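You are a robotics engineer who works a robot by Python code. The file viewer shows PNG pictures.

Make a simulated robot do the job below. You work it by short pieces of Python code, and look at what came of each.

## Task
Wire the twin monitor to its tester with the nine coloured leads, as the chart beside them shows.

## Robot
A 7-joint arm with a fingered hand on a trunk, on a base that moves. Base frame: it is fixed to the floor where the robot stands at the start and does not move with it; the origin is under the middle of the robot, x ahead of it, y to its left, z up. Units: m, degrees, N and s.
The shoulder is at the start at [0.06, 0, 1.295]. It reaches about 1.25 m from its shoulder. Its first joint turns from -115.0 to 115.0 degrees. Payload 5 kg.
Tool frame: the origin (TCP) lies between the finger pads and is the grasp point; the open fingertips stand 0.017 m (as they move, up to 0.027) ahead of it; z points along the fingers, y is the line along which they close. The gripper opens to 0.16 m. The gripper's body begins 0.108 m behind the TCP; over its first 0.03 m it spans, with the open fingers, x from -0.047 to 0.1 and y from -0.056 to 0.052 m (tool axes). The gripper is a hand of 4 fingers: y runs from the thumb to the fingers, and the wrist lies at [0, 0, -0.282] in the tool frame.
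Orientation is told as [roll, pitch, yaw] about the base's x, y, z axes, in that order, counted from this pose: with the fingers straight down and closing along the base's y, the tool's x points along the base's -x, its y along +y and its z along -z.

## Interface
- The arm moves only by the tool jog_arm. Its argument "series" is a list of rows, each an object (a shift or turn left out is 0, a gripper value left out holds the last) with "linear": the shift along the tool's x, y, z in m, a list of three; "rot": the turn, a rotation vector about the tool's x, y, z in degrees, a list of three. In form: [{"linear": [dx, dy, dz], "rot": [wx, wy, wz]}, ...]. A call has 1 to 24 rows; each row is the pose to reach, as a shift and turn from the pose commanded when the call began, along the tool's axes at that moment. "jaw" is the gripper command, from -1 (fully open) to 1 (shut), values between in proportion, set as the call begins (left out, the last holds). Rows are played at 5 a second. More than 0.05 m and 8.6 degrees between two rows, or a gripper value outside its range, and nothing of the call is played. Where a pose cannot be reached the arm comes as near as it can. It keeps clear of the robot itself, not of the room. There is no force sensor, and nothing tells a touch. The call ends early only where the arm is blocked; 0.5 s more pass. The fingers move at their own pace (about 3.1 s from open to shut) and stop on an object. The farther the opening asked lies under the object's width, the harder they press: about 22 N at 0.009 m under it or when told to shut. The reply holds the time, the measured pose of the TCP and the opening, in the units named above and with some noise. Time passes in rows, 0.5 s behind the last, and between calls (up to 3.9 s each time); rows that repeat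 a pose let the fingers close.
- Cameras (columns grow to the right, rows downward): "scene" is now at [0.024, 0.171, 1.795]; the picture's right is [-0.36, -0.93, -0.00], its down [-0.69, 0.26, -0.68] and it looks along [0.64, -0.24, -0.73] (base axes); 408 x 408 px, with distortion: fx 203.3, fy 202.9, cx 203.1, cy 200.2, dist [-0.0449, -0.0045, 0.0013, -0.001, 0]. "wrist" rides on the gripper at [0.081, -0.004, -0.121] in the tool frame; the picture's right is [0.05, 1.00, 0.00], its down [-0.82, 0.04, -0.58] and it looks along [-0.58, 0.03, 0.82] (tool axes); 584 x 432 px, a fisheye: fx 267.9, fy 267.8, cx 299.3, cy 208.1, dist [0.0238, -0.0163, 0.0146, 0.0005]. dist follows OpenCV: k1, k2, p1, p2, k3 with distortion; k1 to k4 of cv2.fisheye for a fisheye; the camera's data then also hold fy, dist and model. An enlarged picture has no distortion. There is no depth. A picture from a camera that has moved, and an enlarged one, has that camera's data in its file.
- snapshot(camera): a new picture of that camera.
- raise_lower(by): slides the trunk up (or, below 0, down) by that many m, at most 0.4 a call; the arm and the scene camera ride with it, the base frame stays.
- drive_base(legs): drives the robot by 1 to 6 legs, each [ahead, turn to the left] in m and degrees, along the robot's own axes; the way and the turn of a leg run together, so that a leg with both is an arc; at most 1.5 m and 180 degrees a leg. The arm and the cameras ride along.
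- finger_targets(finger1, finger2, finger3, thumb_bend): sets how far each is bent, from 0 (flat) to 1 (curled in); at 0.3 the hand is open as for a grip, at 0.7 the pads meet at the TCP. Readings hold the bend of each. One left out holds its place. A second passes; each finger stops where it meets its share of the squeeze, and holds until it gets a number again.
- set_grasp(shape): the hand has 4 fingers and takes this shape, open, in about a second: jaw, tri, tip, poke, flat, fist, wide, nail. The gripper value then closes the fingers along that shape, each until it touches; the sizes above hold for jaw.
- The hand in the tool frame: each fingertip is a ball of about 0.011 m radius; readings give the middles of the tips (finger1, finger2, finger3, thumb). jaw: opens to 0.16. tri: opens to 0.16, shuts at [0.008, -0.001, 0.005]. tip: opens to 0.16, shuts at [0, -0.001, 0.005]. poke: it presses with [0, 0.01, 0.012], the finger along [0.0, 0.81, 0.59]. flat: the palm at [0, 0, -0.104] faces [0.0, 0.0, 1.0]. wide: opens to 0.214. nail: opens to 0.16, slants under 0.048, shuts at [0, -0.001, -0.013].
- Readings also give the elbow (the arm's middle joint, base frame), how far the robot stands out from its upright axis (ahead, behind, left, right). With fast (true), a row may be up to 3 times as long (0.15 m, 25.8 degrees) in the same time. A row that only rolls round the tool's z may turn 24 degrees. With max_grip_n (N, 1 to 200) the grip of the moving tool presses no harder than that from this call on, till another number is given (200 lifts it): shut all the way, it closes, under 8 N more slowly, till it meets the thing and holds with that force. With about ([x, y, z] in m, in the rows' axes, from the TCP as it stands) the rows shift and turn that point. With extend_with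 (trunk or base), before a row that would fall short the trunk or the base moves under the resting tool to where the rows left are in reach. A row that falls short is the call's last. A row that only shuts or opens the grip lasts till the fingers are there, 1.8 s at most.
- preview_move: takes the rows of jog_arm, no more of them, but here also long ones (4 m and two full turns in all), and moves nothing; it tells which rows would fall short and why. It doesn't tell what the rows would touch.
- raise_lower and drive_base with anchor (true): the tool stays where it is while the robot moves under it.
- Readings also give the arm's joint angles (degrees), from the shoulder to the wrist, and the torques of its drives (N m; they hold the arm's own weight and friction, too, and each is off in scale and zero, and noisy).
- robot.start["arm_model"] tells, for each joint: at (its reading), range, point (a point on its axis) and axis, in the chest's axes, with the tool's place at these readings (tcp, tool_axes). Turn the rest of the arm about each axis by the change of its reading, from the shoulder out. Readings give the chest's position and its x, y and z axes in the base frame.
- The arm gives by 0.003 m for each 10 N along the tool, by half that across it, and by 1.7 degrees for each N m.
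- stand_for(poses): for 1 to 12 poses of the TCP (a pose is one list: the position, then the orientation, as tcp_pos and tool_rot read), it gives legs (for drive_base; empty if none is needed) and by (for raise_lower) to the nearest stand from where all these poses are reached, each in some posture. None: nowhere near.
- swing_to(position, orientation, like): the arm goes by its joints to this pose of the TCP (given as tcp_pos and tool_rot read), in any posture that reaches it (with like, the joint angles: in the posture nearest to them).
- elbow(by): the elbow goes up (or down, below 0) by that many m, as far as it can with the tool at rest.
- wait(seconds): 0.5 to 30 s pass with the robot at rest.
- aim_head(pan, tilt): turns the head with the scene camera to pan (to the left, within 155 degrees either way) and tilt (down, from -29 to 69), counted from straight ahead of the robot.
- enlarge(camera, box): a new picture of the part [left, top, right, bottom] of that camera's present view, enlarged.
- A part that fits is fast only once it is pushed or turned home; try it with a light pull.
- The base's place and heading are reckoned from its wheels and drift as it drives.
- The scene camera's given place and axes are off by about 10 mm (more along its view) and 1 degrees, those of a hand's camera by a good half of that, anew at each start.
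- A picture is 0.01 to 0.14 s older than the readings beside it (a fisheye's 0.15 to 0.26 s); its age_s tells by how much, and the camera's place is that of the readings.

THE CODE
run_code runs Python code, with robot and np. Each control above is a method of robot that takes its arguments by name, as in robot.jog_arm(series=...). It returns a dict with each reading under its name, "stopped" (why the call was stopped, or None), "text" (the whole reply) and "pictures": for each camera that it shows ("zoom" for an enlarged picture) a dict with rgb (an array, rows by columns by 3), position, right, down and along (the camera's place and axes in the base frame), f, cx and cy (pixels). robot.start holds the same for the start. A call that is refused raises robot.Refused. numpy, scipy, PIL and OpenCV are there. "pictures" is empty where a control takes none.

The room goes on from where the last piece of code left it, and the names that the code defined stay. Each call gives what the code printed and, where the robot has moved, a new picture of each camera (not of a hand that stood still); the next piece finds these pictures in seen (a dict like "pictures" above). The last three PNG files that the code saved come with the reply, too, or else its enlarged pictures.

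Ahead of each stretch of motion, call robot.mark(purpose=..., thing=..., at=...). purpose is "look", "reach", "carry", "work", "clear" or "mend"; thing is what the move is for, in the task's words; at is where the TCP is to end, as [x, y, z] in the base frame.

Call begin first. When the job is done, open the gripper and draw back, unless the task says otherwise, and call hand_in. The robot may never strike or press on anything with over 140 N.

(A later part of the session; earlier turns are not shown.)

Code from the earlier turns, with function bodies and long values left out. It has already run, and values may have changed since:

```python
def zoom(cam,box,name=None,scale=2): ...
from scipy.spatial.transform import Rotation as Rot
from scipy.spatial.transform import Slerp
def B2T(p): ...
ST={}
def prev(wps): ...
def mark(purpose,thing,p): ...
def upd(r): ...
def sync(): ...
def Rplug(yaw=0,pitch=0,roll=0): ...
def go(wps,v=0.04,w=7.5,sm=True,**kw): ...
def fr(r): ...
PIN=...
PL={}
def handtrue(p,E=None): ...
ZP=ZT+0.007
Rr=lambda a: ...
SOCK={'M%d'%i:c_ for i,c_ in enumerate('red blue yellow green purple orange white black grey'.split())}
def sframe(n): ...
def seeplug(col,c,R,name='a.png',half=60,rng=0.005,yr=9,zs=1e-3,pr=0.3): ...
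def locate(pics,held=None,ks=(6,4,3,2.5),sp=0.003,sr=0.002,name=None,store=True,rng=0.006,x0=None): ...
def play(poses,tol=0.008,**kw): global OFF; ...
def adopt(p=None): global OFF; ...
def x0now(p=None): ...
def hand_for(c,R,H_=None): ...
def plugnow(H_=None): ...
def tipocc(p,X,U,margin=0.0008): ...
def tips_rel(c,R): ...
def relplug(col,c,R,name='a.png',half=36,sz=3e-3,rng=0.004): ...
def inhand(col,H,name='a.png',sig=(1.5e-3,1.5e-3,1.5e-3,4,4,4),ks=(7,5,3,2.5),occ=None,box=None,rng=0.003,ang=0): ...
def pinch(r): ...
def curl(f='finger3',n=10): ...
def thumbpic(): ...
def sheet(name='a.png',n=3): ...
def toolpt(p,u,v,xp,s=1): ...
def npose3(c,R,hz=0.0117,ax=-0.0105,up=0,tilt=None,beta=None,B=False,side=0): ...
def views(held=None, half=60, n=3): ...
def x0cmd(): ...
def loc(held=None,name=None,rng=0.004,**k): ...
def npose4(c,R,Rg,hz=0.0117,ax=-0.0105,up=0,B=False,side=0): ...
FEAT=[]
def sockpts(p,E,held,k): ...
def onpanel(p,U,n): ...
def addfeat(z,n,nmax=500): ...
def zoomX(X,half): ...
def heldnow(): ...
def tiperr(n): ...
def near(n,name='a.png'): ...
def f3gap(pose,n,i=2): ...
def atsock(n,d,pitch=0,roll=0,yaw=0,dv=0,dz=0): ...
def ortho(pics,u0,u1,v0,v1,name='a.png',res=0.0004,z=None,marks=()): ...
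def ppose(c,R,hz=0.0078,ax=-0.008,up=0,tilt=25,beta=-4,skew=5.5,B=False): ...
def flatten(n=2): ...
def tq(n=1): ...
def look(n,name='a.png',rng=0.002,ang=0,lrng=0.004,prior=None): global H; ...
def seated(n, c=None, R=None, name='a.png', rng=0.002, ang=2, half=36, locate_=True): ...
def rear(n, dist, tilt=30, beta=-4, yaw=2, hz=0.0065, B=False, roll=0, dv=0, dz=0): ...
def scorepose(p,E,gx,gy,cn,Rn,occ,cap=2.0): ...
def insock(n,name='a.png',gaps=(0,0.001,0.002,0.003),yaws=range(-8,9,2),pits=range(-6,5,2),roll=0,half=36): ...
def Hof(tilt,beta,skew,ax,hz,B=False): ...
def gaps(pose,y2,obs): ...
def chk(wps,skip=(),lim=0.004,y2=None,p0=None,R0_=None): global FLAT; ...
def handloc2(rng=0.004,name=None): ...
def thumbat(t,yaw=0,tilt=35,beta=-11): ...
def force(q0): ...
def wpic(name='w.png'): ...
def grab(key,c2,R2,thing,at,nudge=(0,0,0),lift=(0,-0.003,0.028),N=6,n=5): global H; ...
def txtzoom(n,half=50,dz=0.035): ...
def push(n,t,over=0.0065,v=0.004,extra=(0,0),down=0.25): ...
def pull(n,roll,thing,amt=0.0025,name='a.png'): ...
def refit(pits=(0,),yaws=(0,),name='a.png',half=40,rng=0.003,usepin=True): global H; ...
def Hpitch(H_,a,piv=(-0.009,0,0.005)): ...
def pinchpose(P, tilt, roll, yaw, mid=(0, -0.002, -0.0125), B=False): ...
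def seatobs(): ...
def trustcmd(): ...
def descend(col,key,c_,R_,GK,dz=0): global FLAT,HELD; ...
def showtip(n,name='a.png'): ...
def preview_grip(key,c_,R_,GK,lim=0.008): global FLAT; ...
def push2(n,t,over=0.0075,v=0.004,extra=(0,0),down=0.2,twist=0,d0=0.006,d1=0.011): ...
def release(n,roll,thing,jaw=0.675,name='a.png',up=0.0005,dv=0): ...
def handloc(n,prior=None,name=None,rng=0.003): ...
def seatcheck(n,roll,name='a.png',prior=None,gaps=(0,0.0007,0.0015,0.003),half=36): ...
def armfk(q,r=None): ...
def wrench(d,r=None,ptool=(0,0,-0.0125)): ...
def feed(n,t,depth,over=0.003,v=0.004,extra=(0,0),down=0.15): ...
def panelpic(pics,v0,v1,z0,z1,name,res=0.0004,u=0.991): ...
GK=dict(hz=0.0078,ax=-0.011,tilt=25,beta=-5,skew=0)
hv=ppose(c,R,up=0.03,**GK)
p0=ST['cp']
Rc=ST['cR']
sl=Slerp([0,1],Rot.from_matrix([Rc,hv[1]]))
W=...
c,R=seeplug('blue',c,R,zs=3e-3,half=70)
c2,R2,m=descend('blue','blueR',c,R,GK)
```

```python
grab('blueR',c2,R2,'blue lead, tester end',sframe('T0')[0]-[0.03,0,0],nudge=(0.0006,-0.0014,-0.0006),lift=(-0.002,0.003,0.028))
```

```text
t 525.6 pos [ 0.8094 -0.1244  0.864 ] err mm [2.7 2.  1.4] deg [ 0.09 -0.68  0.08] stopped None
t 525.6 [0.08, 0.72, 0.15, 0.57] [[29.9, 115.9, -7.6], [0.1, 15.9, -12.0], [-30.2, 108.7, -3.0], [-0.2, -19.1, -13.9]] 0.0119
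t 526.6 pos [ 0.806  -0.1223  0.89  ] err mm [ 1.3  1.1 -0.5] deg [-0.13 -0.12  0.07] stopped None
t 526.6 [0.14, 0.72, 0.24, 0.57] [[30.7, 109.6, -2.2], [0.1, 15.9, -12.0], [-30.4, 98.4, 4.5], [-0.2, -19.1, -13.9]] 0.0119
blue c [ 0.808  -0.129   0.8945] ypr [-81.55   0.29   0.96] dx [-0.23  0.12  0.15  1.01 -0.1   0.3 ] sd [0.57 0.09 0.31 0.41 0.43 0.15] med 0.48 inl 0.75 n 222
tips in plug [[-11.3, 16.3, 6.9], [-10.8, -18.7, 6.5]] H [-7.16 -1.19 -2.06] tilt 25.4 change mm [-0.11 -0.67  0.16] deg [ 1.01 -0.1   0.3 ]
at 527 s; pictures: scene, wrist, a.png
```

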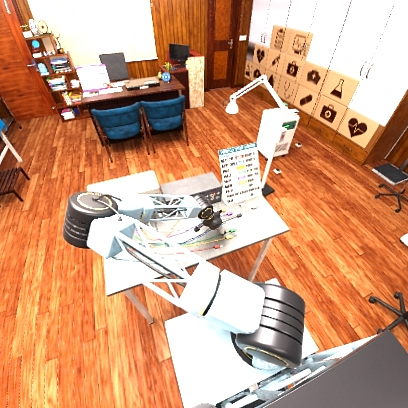

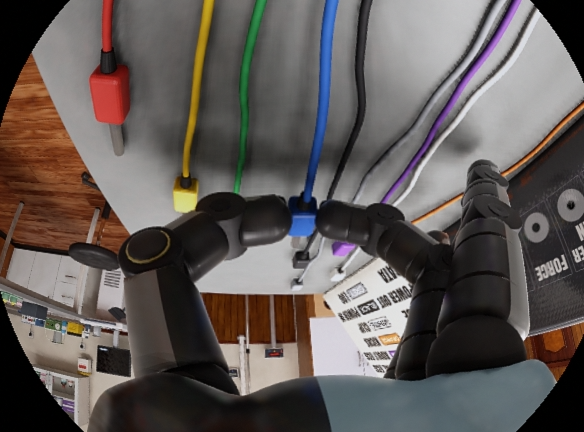

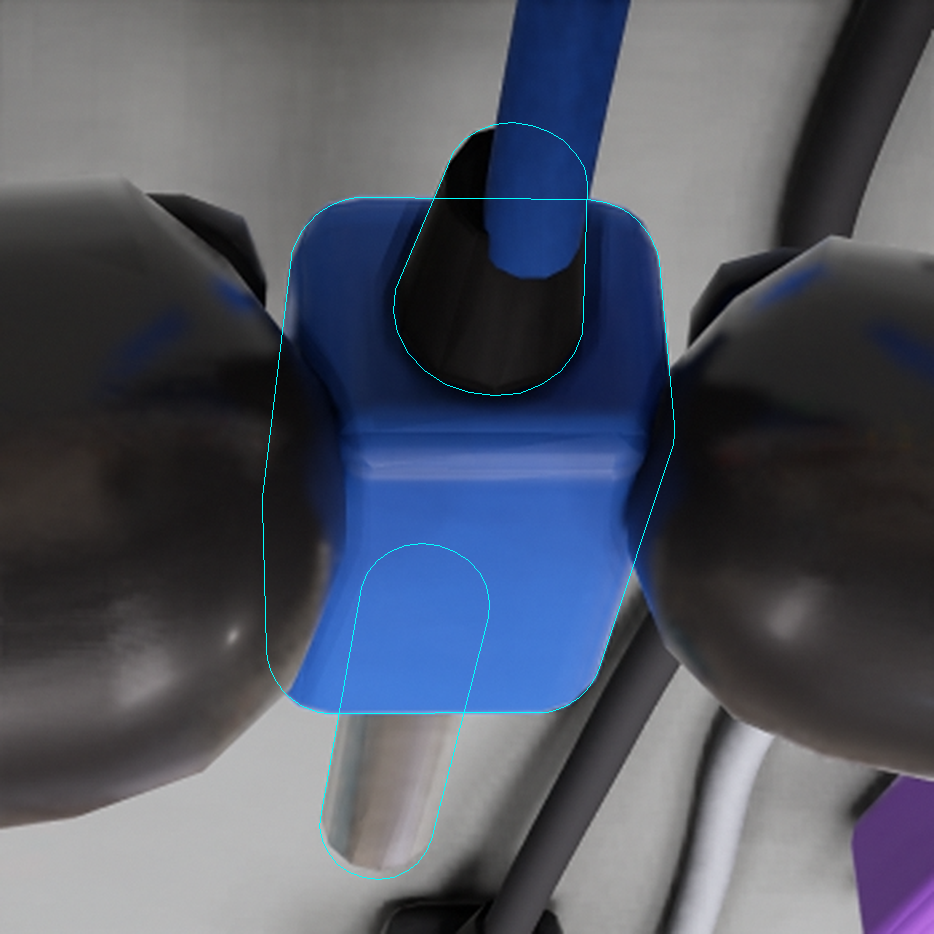

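```python
adopt(); ROLL=5
tgt=hand_for(*atsock('T0',0.020,roll=ROLL)); p0=ST['cp']; sl=Slerp([0,1],Rot.from_matrix([ST['cR'],tgt[1]]))
W=[(p0+[-0.003,0.025,0.04],sl(0.08).as_matrix()),(np.array([0.815,0.0,0.975]),sl(0.5).as_matrix()),(np.array([0.865,0.075,0.95]),sl(0.95).as_matrix()),(tgt[0]+[-0.015,0,0.004],tgt[1]),tgt,tgt,tgt]
print(tgt[0]); print(prev(W)[:22]); chk(W,y2=0.0159,lim=0.015)
```

```text
[0.9215 0.0887 0.9079]
every row is in reach

near: {} of 58
at 527 s; pictures: scene, wrist
```

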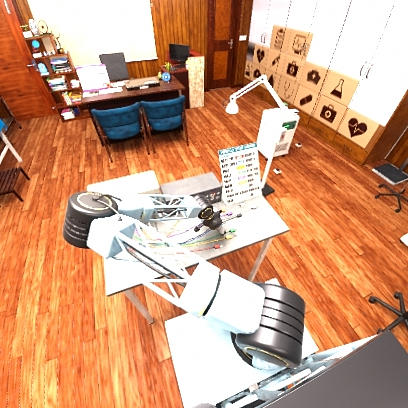

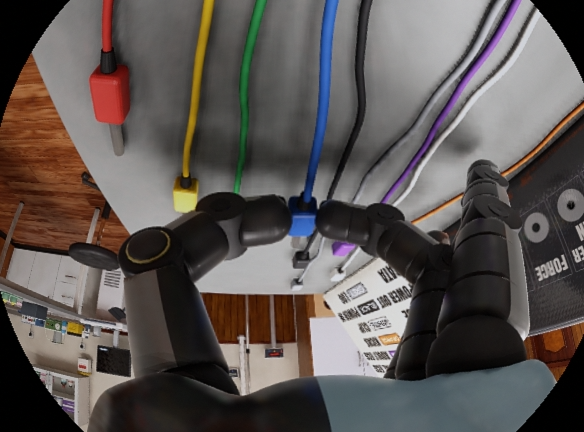

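```python
go(W,v=0.03,jaw=1,max_grip_n=200); fr(ST['r']); flatten(); print(ST['r']['joint angles'])
sync(); zs=views(heldnow(),half=45,n=3); x=locate(zs,held=heldnow(),x0=x0cmd(),rng=0.005,name='b.png'); print('true-cmd',((handtrue(ST['pic'])[0]-ST['cp'])*1000).round(2))
refit(pits=(-3,0,3),yaws=(-1.5,0,1.5),half=45); t=tiperr('T0')
```

```text
t 530.5 pos [0.9212 0.0892 0.9112] err mm [-0.3  0.4  3.3] deg [ 0.05 -0.01 -0.18] stopped None
t 530.5 [0.19, 0.73, 0.28, 0.58] [[29.6, 101.8, 1.9], [0.2, 14.6, -12.1], [-30.4, 93.6, 5.7], [-0.2, -19.1, -13.9]] 0.01
t 532.4 [0.09, 0.73, 0.0, 0.58] [[29.8, 114.7, -6.3], [0.2, 14.6, -12.1], [-30.2, 125.2, -15.3], [-0.2, -19.1, -13.9]] 0.1215
[-56.2, 79.9, -65.9, 120.0, -56.6, -63.9, 13.4]
locate dpos [-1.69  0.88 -0.14] drot [-0.08 -0.04 -0.07] med 0.31 inl 0.95 n 957 ['T0', 'T1', 'T4', 'T5', 'T6', 'T7', 'T8']
true-cmd [-1.99  1.01  3.25]
blue c [0.9247 0.0881 0.9159] ypr [0.16 0.26 5.  ] dx [-0.35  0.09  0.55  0.02  0.34  0.2 ] sd [0.66 0.09 0.36 0.5  0.43 0.19] med 0.36 inl 0.81 n 165
tilt 25.8
tips in plug: f2 [-11.1  15.    6.8] th [-10.6 -18.8   6.4] mid [-10.8  -1.9   6.6] f1 [-38.  115.3  -5. ]
tip rel. hole mm [-22.34   1.06   3.12] ypr [-0.02  0.26  5.  ]
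at 532 s; pictures: scene, wrist, b.png, a.png
```

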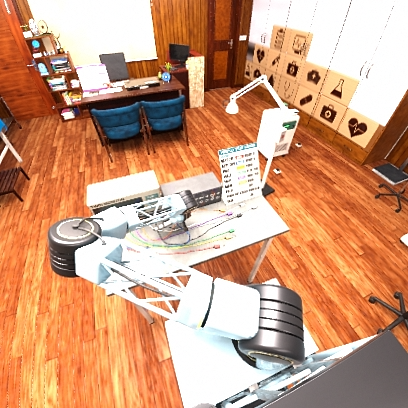

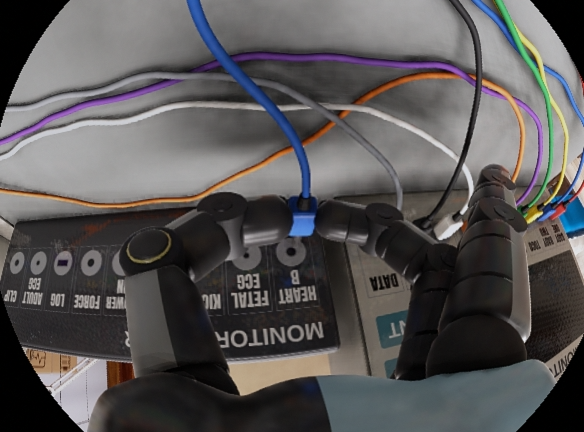

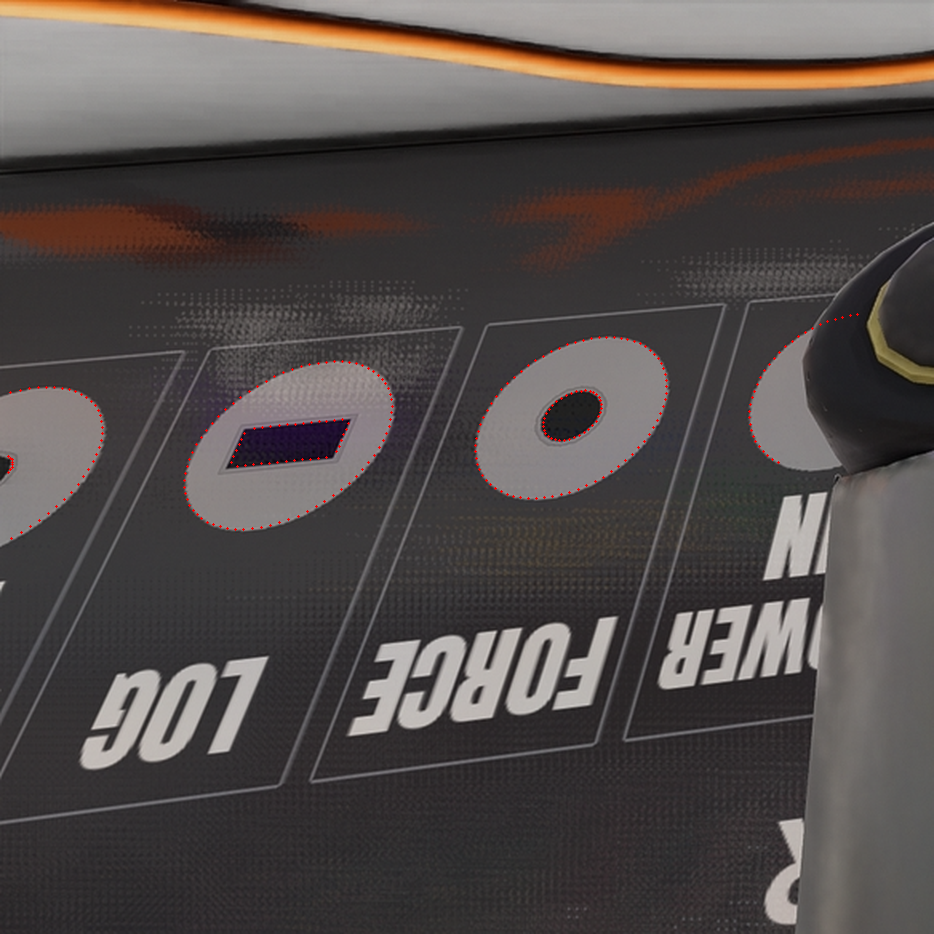

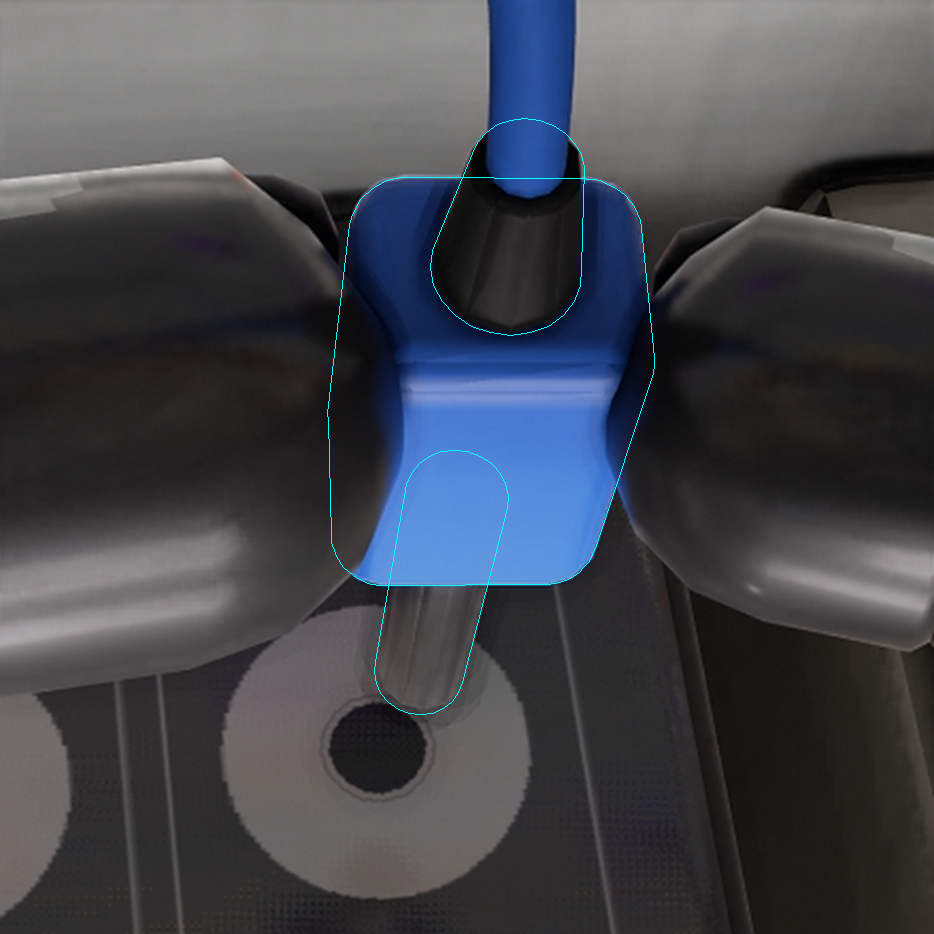

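```python
n0=len(FEAT)
addfeat(txtzoom('T0',50,0.04),'T0'); addfeat(txtzoom('T2',45,0.04),'T2'); addfeat(txtzoom('T6',45,0.035),'T6'); print(n0,len(FEAT))
adopt(); tgt=hand_for(*atsock('T0',0.002,roll=ROLL))
go([(tgt[0],tgt[1],0.009),tgt,tgt],sm=False); fr(ST['r'])
look('T0',name=None,rng=0); refit(pits=(0,),half=45,rng=0.001); t=tiperr('T0'); showtip('T0')
```

```text
features 500
features 500
features 500
8 11
t 533.5 pos [0.9393 0.0884 0.9072] err mm [-0.5 -0.4 -0.5] deg [-0.1  -0.02  0.01] stopped None
t 533.5 [0.06, 0.73, 0.0, 0.58] [[29.9, 119.5, -8.9], [0.2, 14.6, -12.1], [-30.5, 126.8, -16.6], [-0.2, -19.1, -13.9]] 0.1255
locate dpos [-0.52  0.85 -0.03] drot [-0.06  0.04 -0.05] med 0.26 inl 0.97 n 1377 ['T0', 'T1', 'T4', 'T5', 'T6', 'T7', 'txt']
true-cmd [ 0.51 -0.35 -0.62]
blue c [0.9453 0.0867 0.9121] ypr [ 0.03 -0.38  5.11] dx [-0.33 -0.04  0.1   0.28 -0.41 -0.08] sd [0.59 0.07 0.32 0.37 0.44 0.12] med 0.22 inl 0.79 n 212
tips in plug [[-10.7, 15.1, 6.7], [-10.2, -18.7, 6.5]] H [-6.61 -1.12 -2.48] tilt 25.4 change mm [-0.33 -0.04  0.1 ] deg [ 0.28 -0.41 -0.08]
finger gap 22.9
tip rel. hole mm [-1.82 -0.51 -0.23] ypr [-0.15 -0.38  5.11]
blue c [0.9451 0.0867 0.9122] ypr [ 0.03 -0.35  5.23] dx [-0.17 -0.01 -0.41  0.12  0.03 -0.01] sd [0.76 0.1  0.42 0.51 0.58 0.16] med 0.23 inl 0.75 n 167
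tilt 25.4
tips in plug: f2 [-10.6  15.1   6.5] th [-10.  -18.7   6.4] mid [-10.3  -1.8   6.5] f1 [-39.  119.9  -3.1]
tip rel. hole mm [-1.99 -0.53 -0.17] ypr [-0.16 -0.35  5.23]
at 534 s; pictures: scene, wrist, a.png
```

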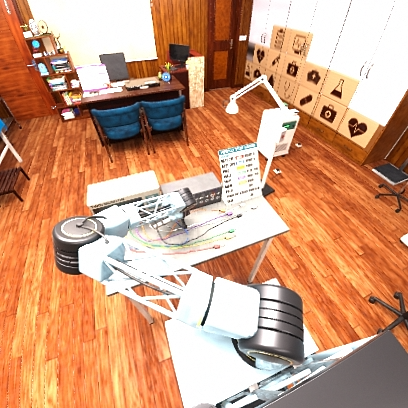

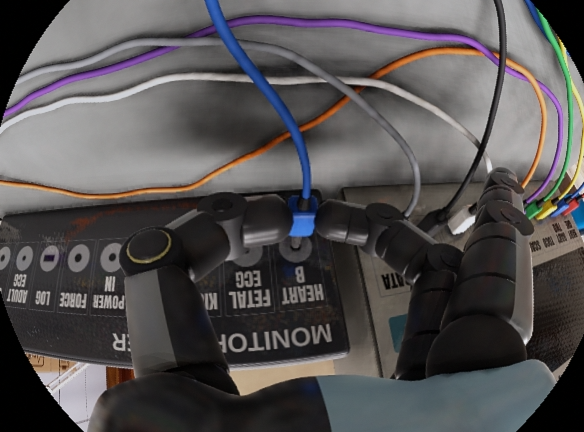

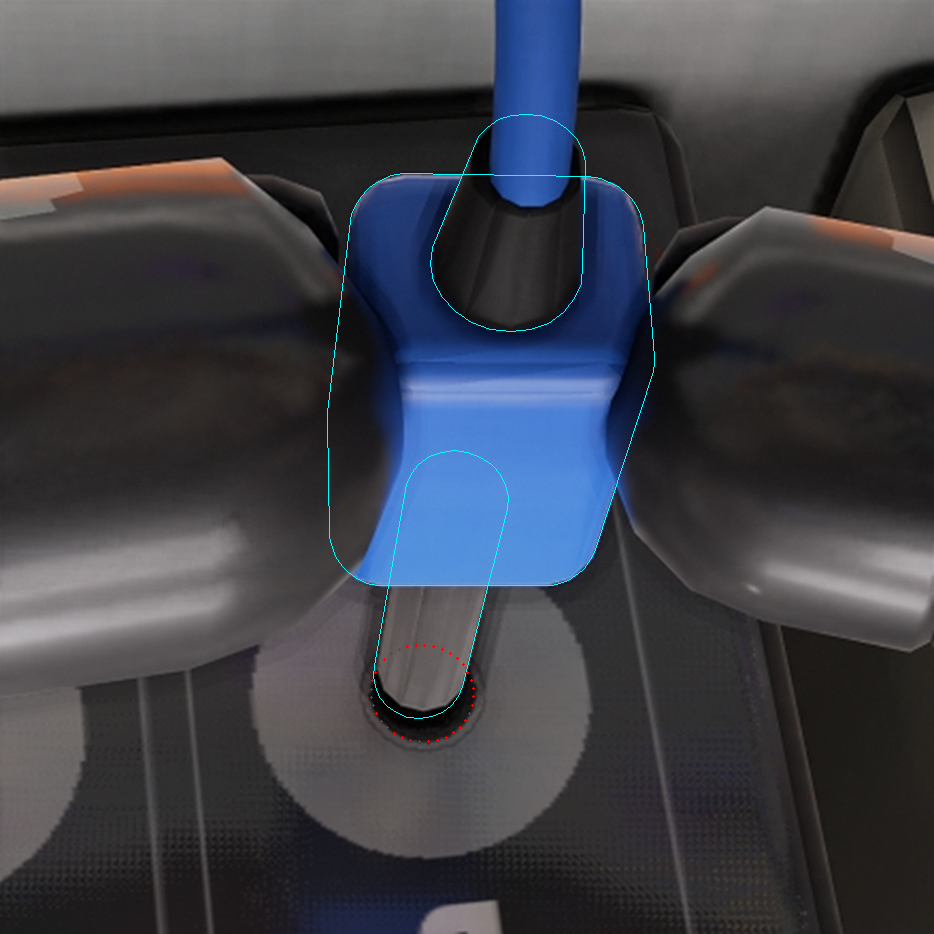

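```python
mark('work','blue lead, push into the tester',hand_for(*atsock('T0',-0.030,roll=ROLL))[0])
feed('T0',t,0.019,over=0.0015)
c1,R1=seatcheck('T0',ROLL,prior=ST['h0'],gaps=(0.008,0.009,0.010,0.011,0.012,0.014,0.017)); print(f3gap(handtrue(ST['pic']),'T0'))
```

```text
t 535.4 pos [0.9601 0.0883 0.9073] err mm [-2.3 -1.1 -0.5] deg [-0.15 -0.08  0.  ] stopped None
F by hand (u,v,z) [ 7.2 -1.5 -1.4] resid [ 0.18 -0.   -0.02 -0.1  -0.17 -0.36  0.1 ]
locate dpos [-1.23  0.21  0.89] drot [-0.01  0.   -0.06] med 0.27 inl 0.96 n 2404 ['T0', 'T1', 'T3', 'T4', 'T5', 'T6', 'T7', 'T8', 'txt']
true-cmd [-1.88 -1.61  0.48]
hand vs prior [-0.9  -1.26  0.88]
blue c [0.9657 0.0865 0.9127] ypr [ 1.06 -0.49  5.43] dx [-0.37 -0.07  0.4   0.43 -0.5  -0.08] sd [0.85 0.2  0.12 0.37 0.61 0.23] med 0.18 inl 0.99 n 131
T0 front face gap 11.36 lat -0.43 0.21 ypr [ 0.9 -0.5  5.4]
tips in plug: f2 [-10.8  14.9   7.1] th [-10.9 -18.9   7.1] mid [-10.9  -2.    7.1] f1 [-37.4 120.2  -3. ]
2.8
at 535 s; pictures: scene, wrist, a.png
```

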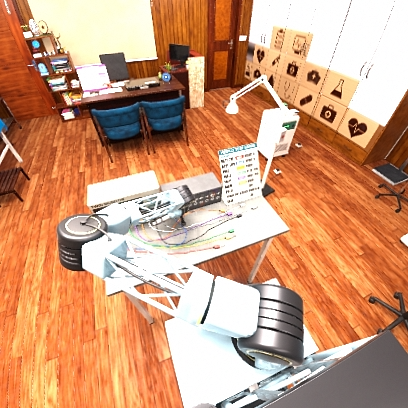

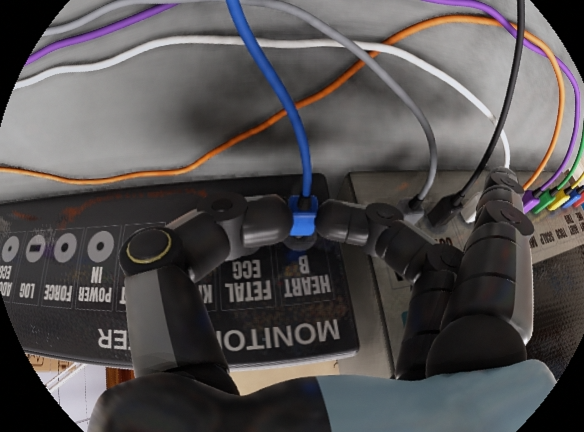

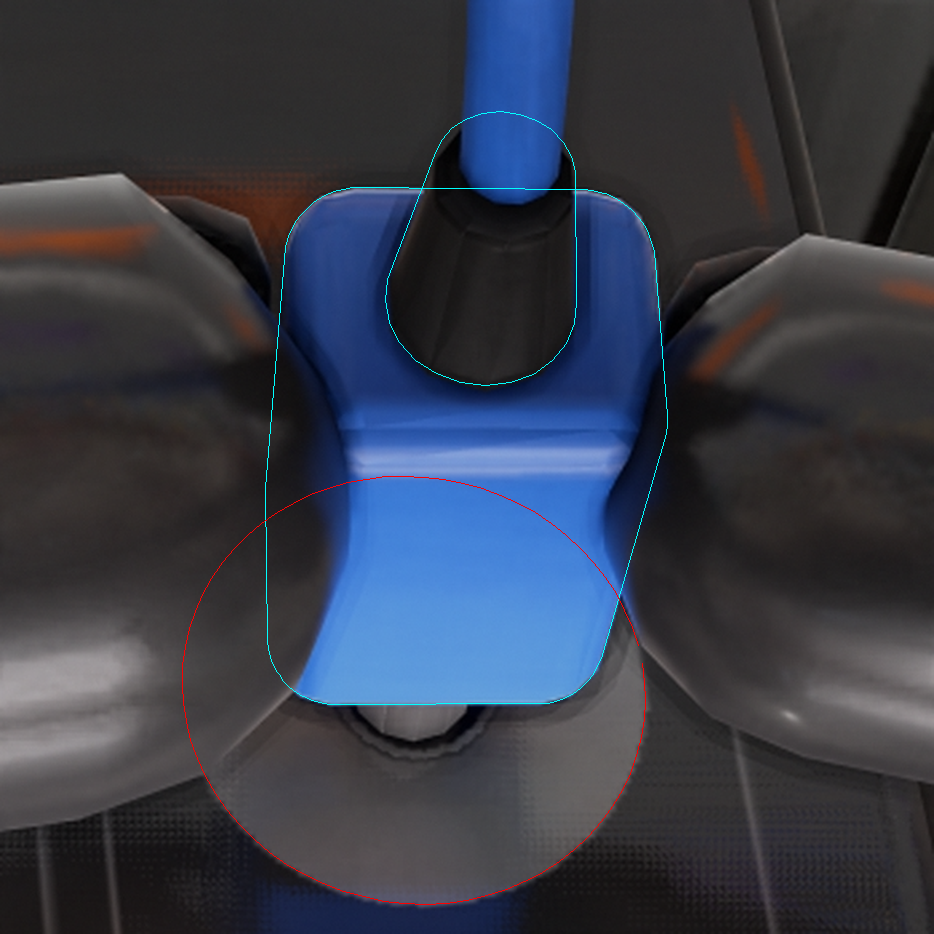

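```python
def rearpose(n,c1,ax,hz,tilt,roll,yaw,dy=-0.9):
    cf,Rf=atsock(n,-PIN[SOCK[n]][0],roll=roll); cc=np.array([c1[0],cf[1],cf[2]])
    return pinchpose(cc+Rf@np.array([ax,dy,hz])/1000,tilt,roll,yaw,mid=(0,-0.0015,-0.013))
g=rearpose('T0',c1,-17.0,2.0,33,11,3); gf=(g[0]+[0.0114,0,0],g[1]); print('f3 gap at home',f3gap(gf,'T0')); chk([gf],y2=0.0146,lim=0.008,p0=g[0],R0_=g[1])
mark('reach','blue lead, rear of the plug',g[0])
hp0=handtrue(ST['pic'])[0]; pr=np.array([hp0[0],ST['cp'][1]-0.001,ST['cp'][2]+0.0005])
go([(pr,ST['cR'])]*2+[(g[0],g[1],0.004),g,g],w=4,sm=False,jaw=0.74,tol=0.01); fr(ST['r'])
c1,R1=seatcheck('T0',ROLL,prior=g[0],gaps=(0.009,0.010,0.011,0.012,0.013))
```

```text
f3 gap at home 2.4
near: {'monitor-f3.0': (2.5, 1)} of 2
t 537.1 pos [0.9548 0.0892 0.903 ] err mm [-0.8 -0.6 -1. ] deg [-0.15 -0.02 -0.19] stopped None
t 537.1 [0.03, 0.7, 0.01, 0.55] [[29.6, 121.9, -12.0], [-0.3, 21.6, -11.9], [-29.8, 124.5, -15.9], [0.3, -23.1, -13.8]] 0.0216
locate dpos [-0.16 -0.08 -0.48] drot [0.07 0.   0.02] med 0.28 inl 0.96 n 1208 ['T0', 'T1', 'T4', 'T5', 'T6', 'T7', 'txt']
true-cmd [ 0.62 -1.17 -1.37]
hand vs prior [ 0.62 -1.17 -1.37]
blue c [0.9654 0.0866 0.9123] ypr [ 0.9  -0.44  5.46] dx [ 0.25 -0.11  0.02  0.46 -0.46 -0.25] sd [0.38 0.06 0.06 0.27 0.22 0.15] med 0.36 inl 0.89 n 287
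T0 front face gap 11.74 lat -0.36 -0.14 ypr [ 0.7 -0.4  5.5]
tips in plug: f2 [-15.9  21.5   2.4] th [-16.  -23.1  -0.6] mid [-16.   -0.8   0.9] f1 [-44.4 122.   -3.9]
at 537 s; pictures: scene, wrist, a.png
```

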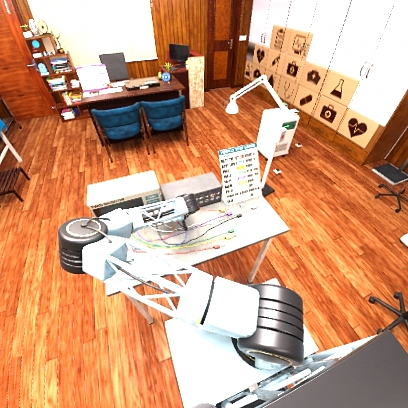

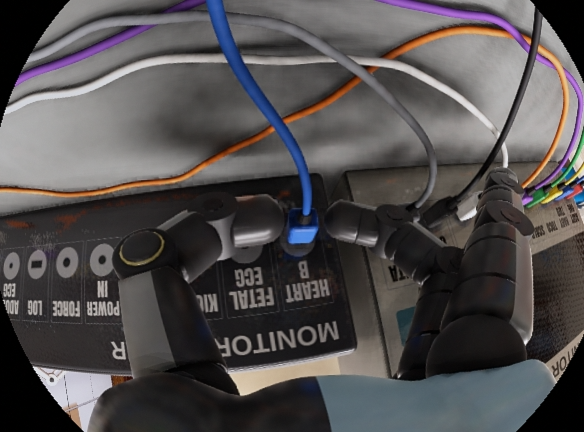

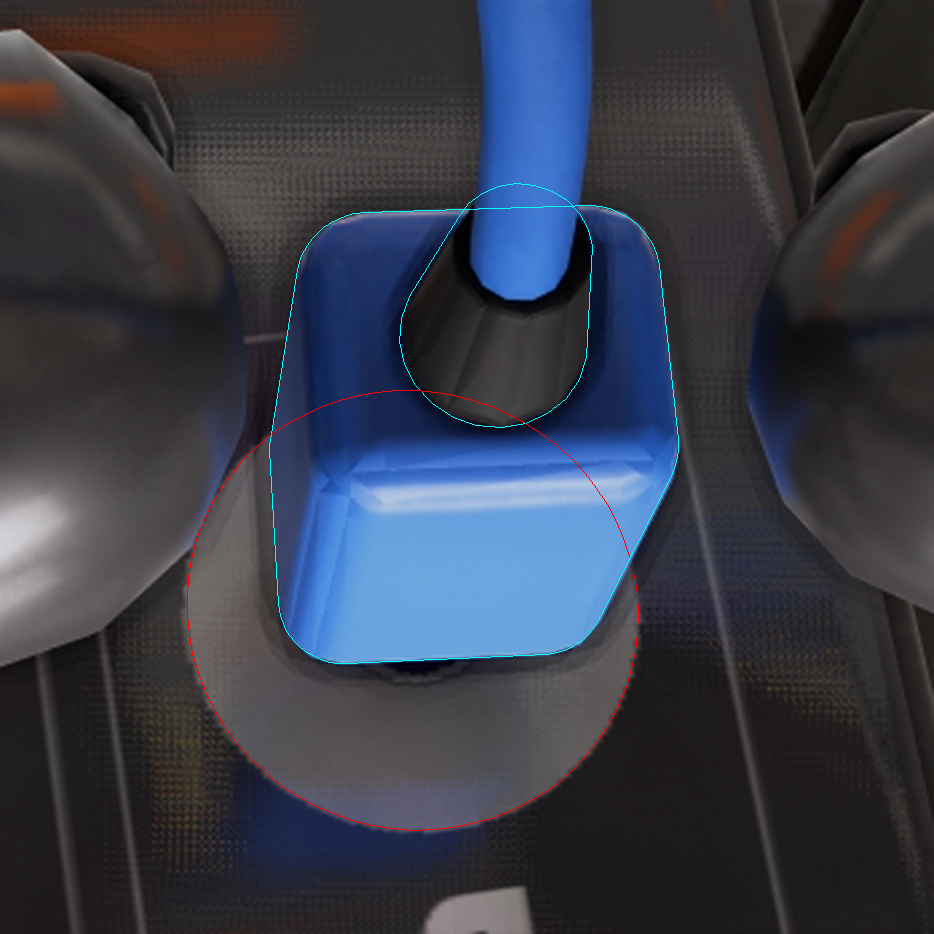

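```python
p=ST['cp']+[-0.0013,0.0,0.0008]
go([(p,ST['cR'])]*3,sm=False,jaw=1,max_grip_n=200); fr(ST['r']); flatten(3)
c1,R1=seatcheck('T0',ROLL,prior=handtrue(ST['pic'])[0] if False else p+[0.0006,-0.001,-0.001],gaps=(0.009,0.010,0.011,0.012,0.013),name=None); print(f3gap(handtrue(ST['pic']),'T0'))
hp0=handtrue(ST['pic'])[0]; ST['q0']=tq(); gap=0.0115
if ST['r']['bend'][2]<0.04:
    mark('work','blue lead, press home in the tester',hp0+[gap,0,0])
    p=ST['cp']+[gap+0.009,0,-0.0008]
    go([(p,ST['cR'],0.004),(p,ST['cR']),(p,ST['cR'])],sm=False,tol=0.018); fr(ST['r']); wrench(tq()-ST['q0'])
    c1,R1=seatcheck('T0',ROLL,prior=hp0+[gap+0.001,0,0],gaps=(0,0.0007,0.0015,0.003,0.005)); print(f3gap(handtrue(ST['pic']),'T0'))
```

```text
t 538.2 pos [0.9543 0.0874 0.9034] err mm [-0.  -2.4 -1.4] deg [-0.11  0.06 -0.19] stopped None
t 538.2 [0.07, 0.73, 0.07, 0.58] [[29.7, 118.3, -8.9], [-0.3, 13.6, -12.1], [-29.8, 117.5, -9.3], [0.0, -19.0, -15.0]] 0.0119
t 539.1 [0.0, 0.73, 0.0, 0.58] [[30.2, 126.5, -16.5], [-0.3, 13.6, -12.1], [-30.8, 126.8, -15.8], [0.2, -17.7, -13.7]] 0.1331
locate dpos [-0.91  2.23 -0.19] drot [ 0.04 -0.04  0.06] med 0.26 inl 0.96 n 2419 ['T0', 'T1', 'T4', 'T5', 'T6', 'T7', 'T8', 'txt']
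true-cmd [ 0.54 -0.66 -1.19]
hand vs prior [-0.06  0.34 -0.19]
blue c [0.9641 0.0863 0.9134] ypr [1.36 0.82 7.56] dx [ 0.03 -0.08  0.3   2.56 -0.16  0.19] sd [0.77 0.21 0.08 0.37 0.35 0.51] med 0.12 inl 0.99 n 114
T0 front face gap 12.95 lat -0.54 0.60 ypr [1.2 0.8 7.6]
tips in plug: f2 [-15.9  14.5   0.8] th [-16.3 -16.9  -0. ] mid [-16.1  -1.2   0.4] f1 [-47.  127.1  -5.8]
13.6
t 540.8 pos [0.9684 0.0894 0.9024] err mm [-6.4 -0.3 -1.6] deg [-0.05  0.03 -0.12] stopped None
t 540.8 [0.0, 0.73, 0.0, 0.58] [[30.2, 126.5, -16.5], [0.8, 14.9, -12.7], [-30.5, 126.1, -16.4], [0.3, -18.0, -14.7]] 0.1332
F by hand (u,v,z) [16.5 -1.4  1.8] resid [-0.47  0.45 -0.44  0.01 -0.02  0.17 -0.05]
locate dpos [-2.01  0.03  0.28] drot [-0.07 -0.03  0.07] med 0.32 inl 0.95 n 2159 ['T0', 'T1', 'T3', 'T4', 'T5', 'T6', 'T7', 'txt']
true-cmd [-6.83 -0.82 -1.18]
hand vs prior [ 0.63 -0.16 -0.79]
blue c [0.9765 0.0866 0.9129] ypr [1.14 0.38 7.47] dx [-0.62 -0.06  0.18  2.47  0.37 -0.08] sd [0.79 0.13 0.1  0.36 0.37 0.46] med 0.16 inl 0.98 n 129
T0 front face gap 0.62 lat -0.33 0.27 ypr [1.  0.4 7.5]
tips in plug: f2 [-16.4  15.2   0.6] th [-16.  -17.8   0.6] mid [-16.2  -1.3   0.6] f1 [-46.7 126.4  -5.6]
1.2
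at 541 s; pictures: scene, wrist, a.png
```

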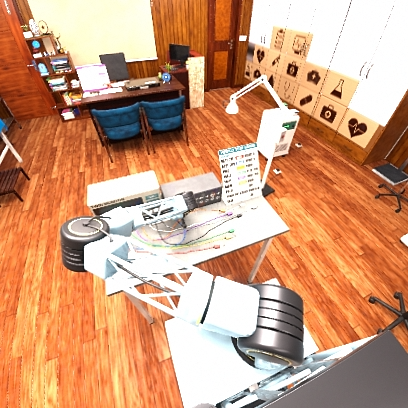

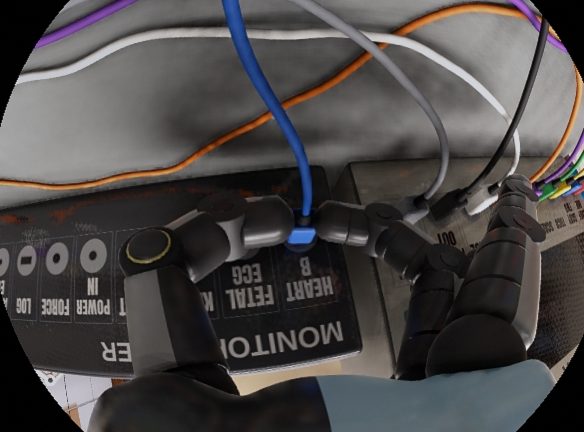

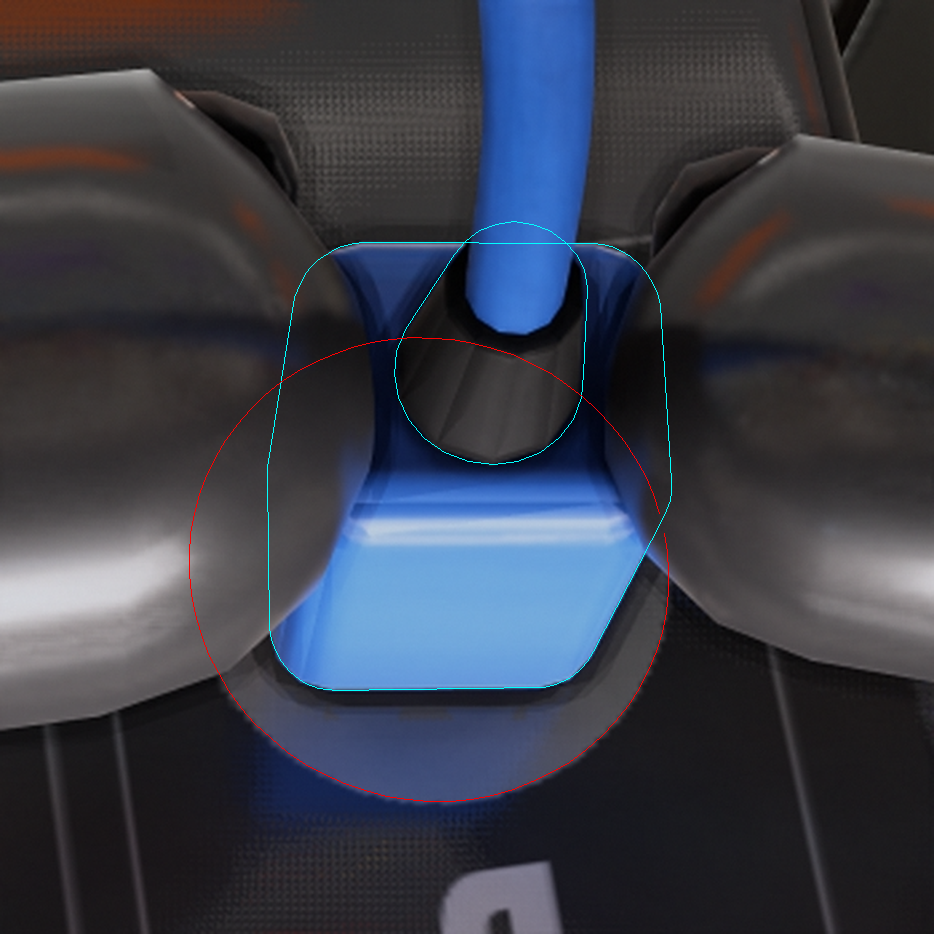

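```python
def more(n,roll,d=0.0025,dz=-0.0002,dv=0):
    hp0=handtrue(ST['pic'])[0]; p=ST['cp']+[d,dv,dz]
    go([(p,ST['cR'],0.002),(p,ST['cR']),(p,ST['cR'])],sm=False,tol=0.02); wrench(tq()-ST['q0'])
    return seatcheck(n,roll,prior=hp0)
c1,R1=more('T0',7)
```

```text
t 541.7 pos [0.9689 0.0894 0.9022] err mm [-8.4 -0.4 -1.5] deg [-0.11 -0.03 -0.19] stopped None
F by hand (u,v,z) [22.5 -2.   0.4] resid [ 0.04  0.1  -0.14 -0.1  -0.27 -0.24  0.04]
locate dpos [-2.09 -0.09  0.29] drot [-0.09 -0.03  0.1 ] med 0.32 inl 0.95 n 2140 ['T0', 'T1', 'T3', 'T4', 'T5', 'T6', 'T7', 'txt']
true-cmd [-8.95 -0.94 -1.15]
hand vs prior [ 0.38 -0.13 -0.17]
blue c [0.9765 0.0866 0.913 ] ypr [1.16 0.4  7.68] dx [-0.56 -0.02  0.17  0.68  0.39 -0.08] sd [0.82 0.14 0.1  0.4  0.39 0.47] med 0.25 inl 0.96 n 129
T0 front face gap 0.56 lat -0.31 0.27 ypr [1.  0.4 7.7]
tips in plug: f2 [-16.1  15.    0.4] th [-15.8 -17.9   0.5] mid [-15.9  -1.5   0.4] f1 [-46.3 126.3  -6.5]
at 542 s; pictures: scene, wrist, a.png
```

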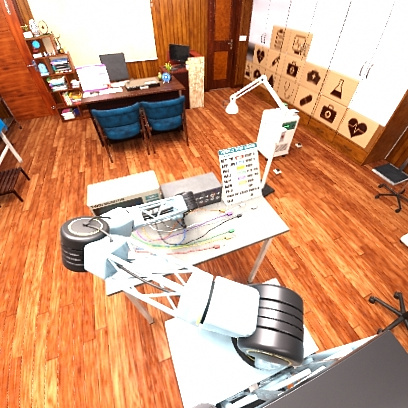

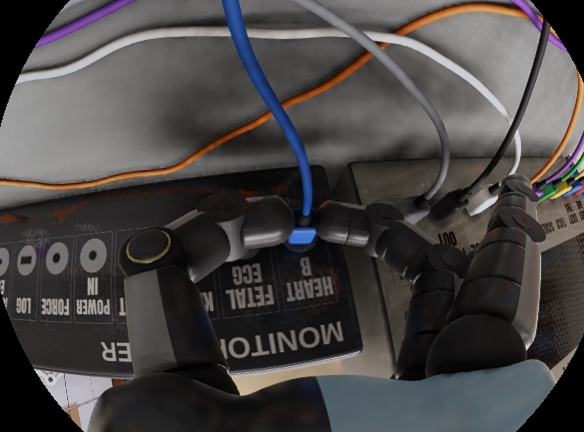

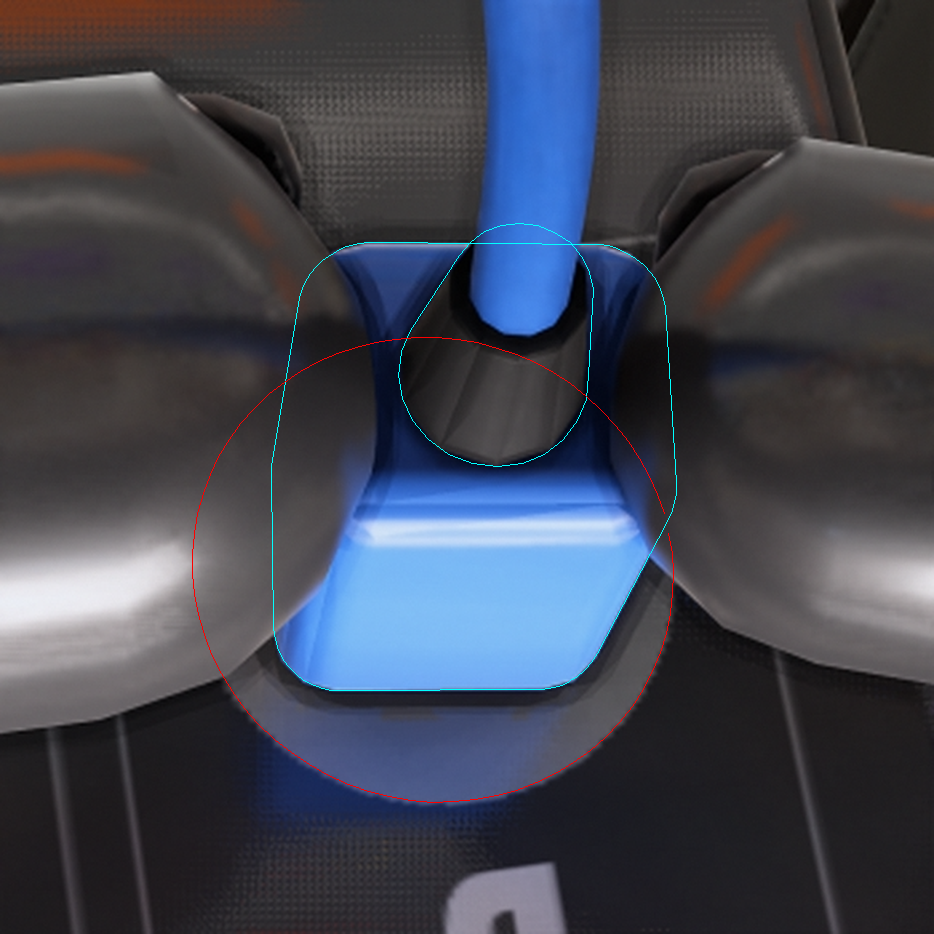

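```python
c1,R1=pull('T0',7.5,'blue lead',amt=0.0035); wrench(tq()-ST['q0'])
c1,R1=release('T0',7.5,'blue lead',jaw=0.745,up=0.001)
```

```text
t 542.6 pos [0.9663 0.0889 0.9031] err mm [ 1.4 -0.4 -0. ] deg [-0.04 -0.16 -0.19] stopped None
dtorque [ 1.55  1.5   0.92  1.67 -0.81  0.32  0.1 ] F ~ -2.5 / -1.2 N
locate dpos [-0.84  0.3  -0.42] drot [-0.07 -0.05  0.14] med 0.31 inl 0.94 n 2209 ['T0', 'T1', 'T3', 'T4', 'T5', 'T6', 'T7', 'txt']
true-cmd [ 2.13 -0.47 -0.3 ]
hand vs prior [-1.37  0.01  0.27]
blue c [0.9764 0.0866 0.913 ] ypr [1.15 0.34 7.68] dx [-0.67 -0.02  0.2   0.18  0.33 -0.08] sd [0.81 0.13 0.1  0.38 0.38 0.45] med 0.19 inl 0.98 n 128
T0 front face gap 0.66 lat -0.31 0.29 ypr [1.  0.3 7.7]
tips in plug: f2 [-17.4  15.1   0.6] th [-17.  -17.9   0.7] mid [-17.2  -1.4   0.7] f1 [-47.7 126.3  -6.1]
F by hand (u,v,z) [-1.9 -2.  -1.5] resid [ 0.3  -0.26  0.21 -0.07 -0.19 -0.15  0.1 ]
t 543.7 pos [0.9651 0.087  0.9026] err mm [-1.  -2.3 -1.6] deg [-0.15  0.05 -0.16] stopped None
t 543.7 [0.0, 0.71, 0.0, 0.55] [[30.2, 126.5, -16.5], [-0.5, 19.2, -13.3], [-30.5, 126.1, -16.4], [0.6, -23.4, -14.9]] 0.0191
locate dpos [-1.45  1.17  0.94] drot [ 0.07 -0.05  0.19] med 0.31 inl 0.95 n 2240 ['T0', 'T1', 'T3', 'T4', 'T5', 'T6', 'T7', 'T8', 'txt']
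true-cmd [-0.92 -1.23 -0.41]
hand vs prior [-1.77 -0.76  0.89]
blue c [0.9762 0.0866 0.9129] ypr [1.3  0.28 7.51] dx [-0.89  0.03  0.22  0.01  0.29  0.07] sd [0.41 0.07 0.07 0.32 0.22 0.17] med 0.44 inl 0.80 n 282
T0 front face gap 0.89 lat -0.31 0.29 ypr [1.1 0.3 7.5]
tips in plug: f2 [-18.3  18.8   3.2] th [-18.8 -23.8   1.4] mid [-18.5  -2.5   2.3] f1 [-49.1 125.8  -4.5]
at 544 s; pictures: scene, wrist, a.png
```

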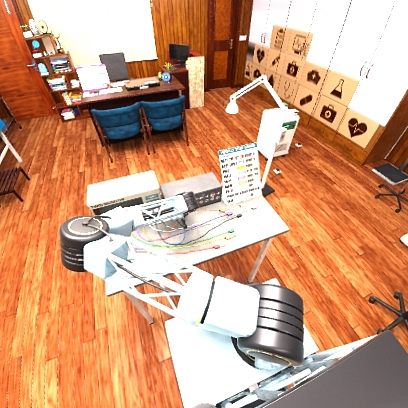

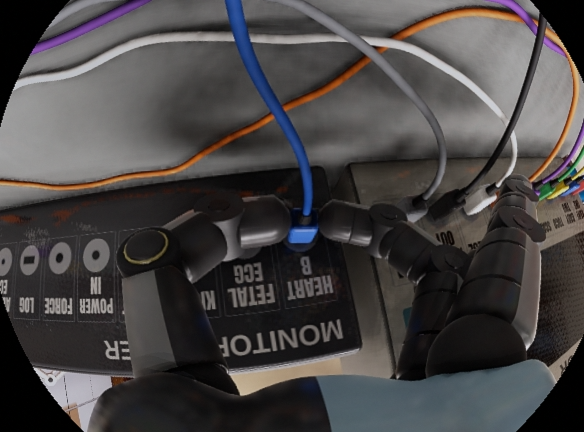

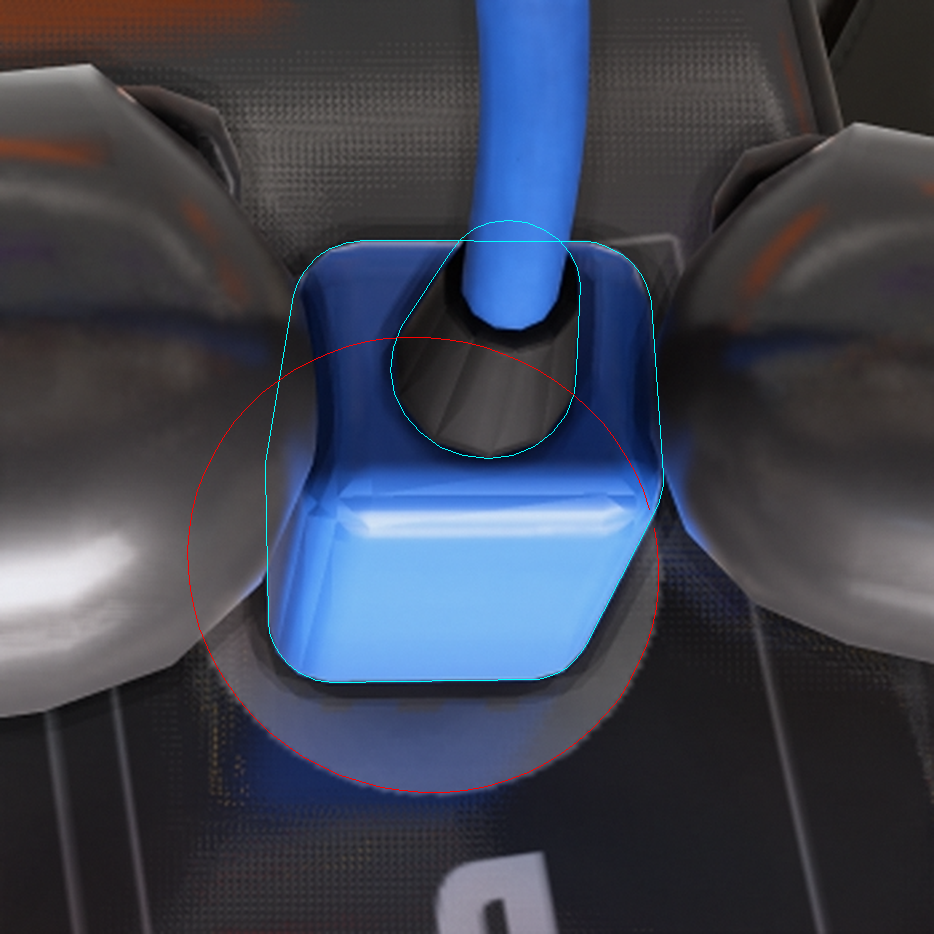

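```python
HELD=None
def tablepic(name='b.png'):
    zs=[zoom('scene',b) for b in ([190,190,258,258],[135,195,203,263])]
    ortho(zs,0.64,1.01,-0.45,0.25,name,res=0.0005,z=ZP+0.003,marks=[(v[0],0.004,'cyan') for v in PL.values()])
tablepic()
```

```text
at 544 s; pictures: b.png
```

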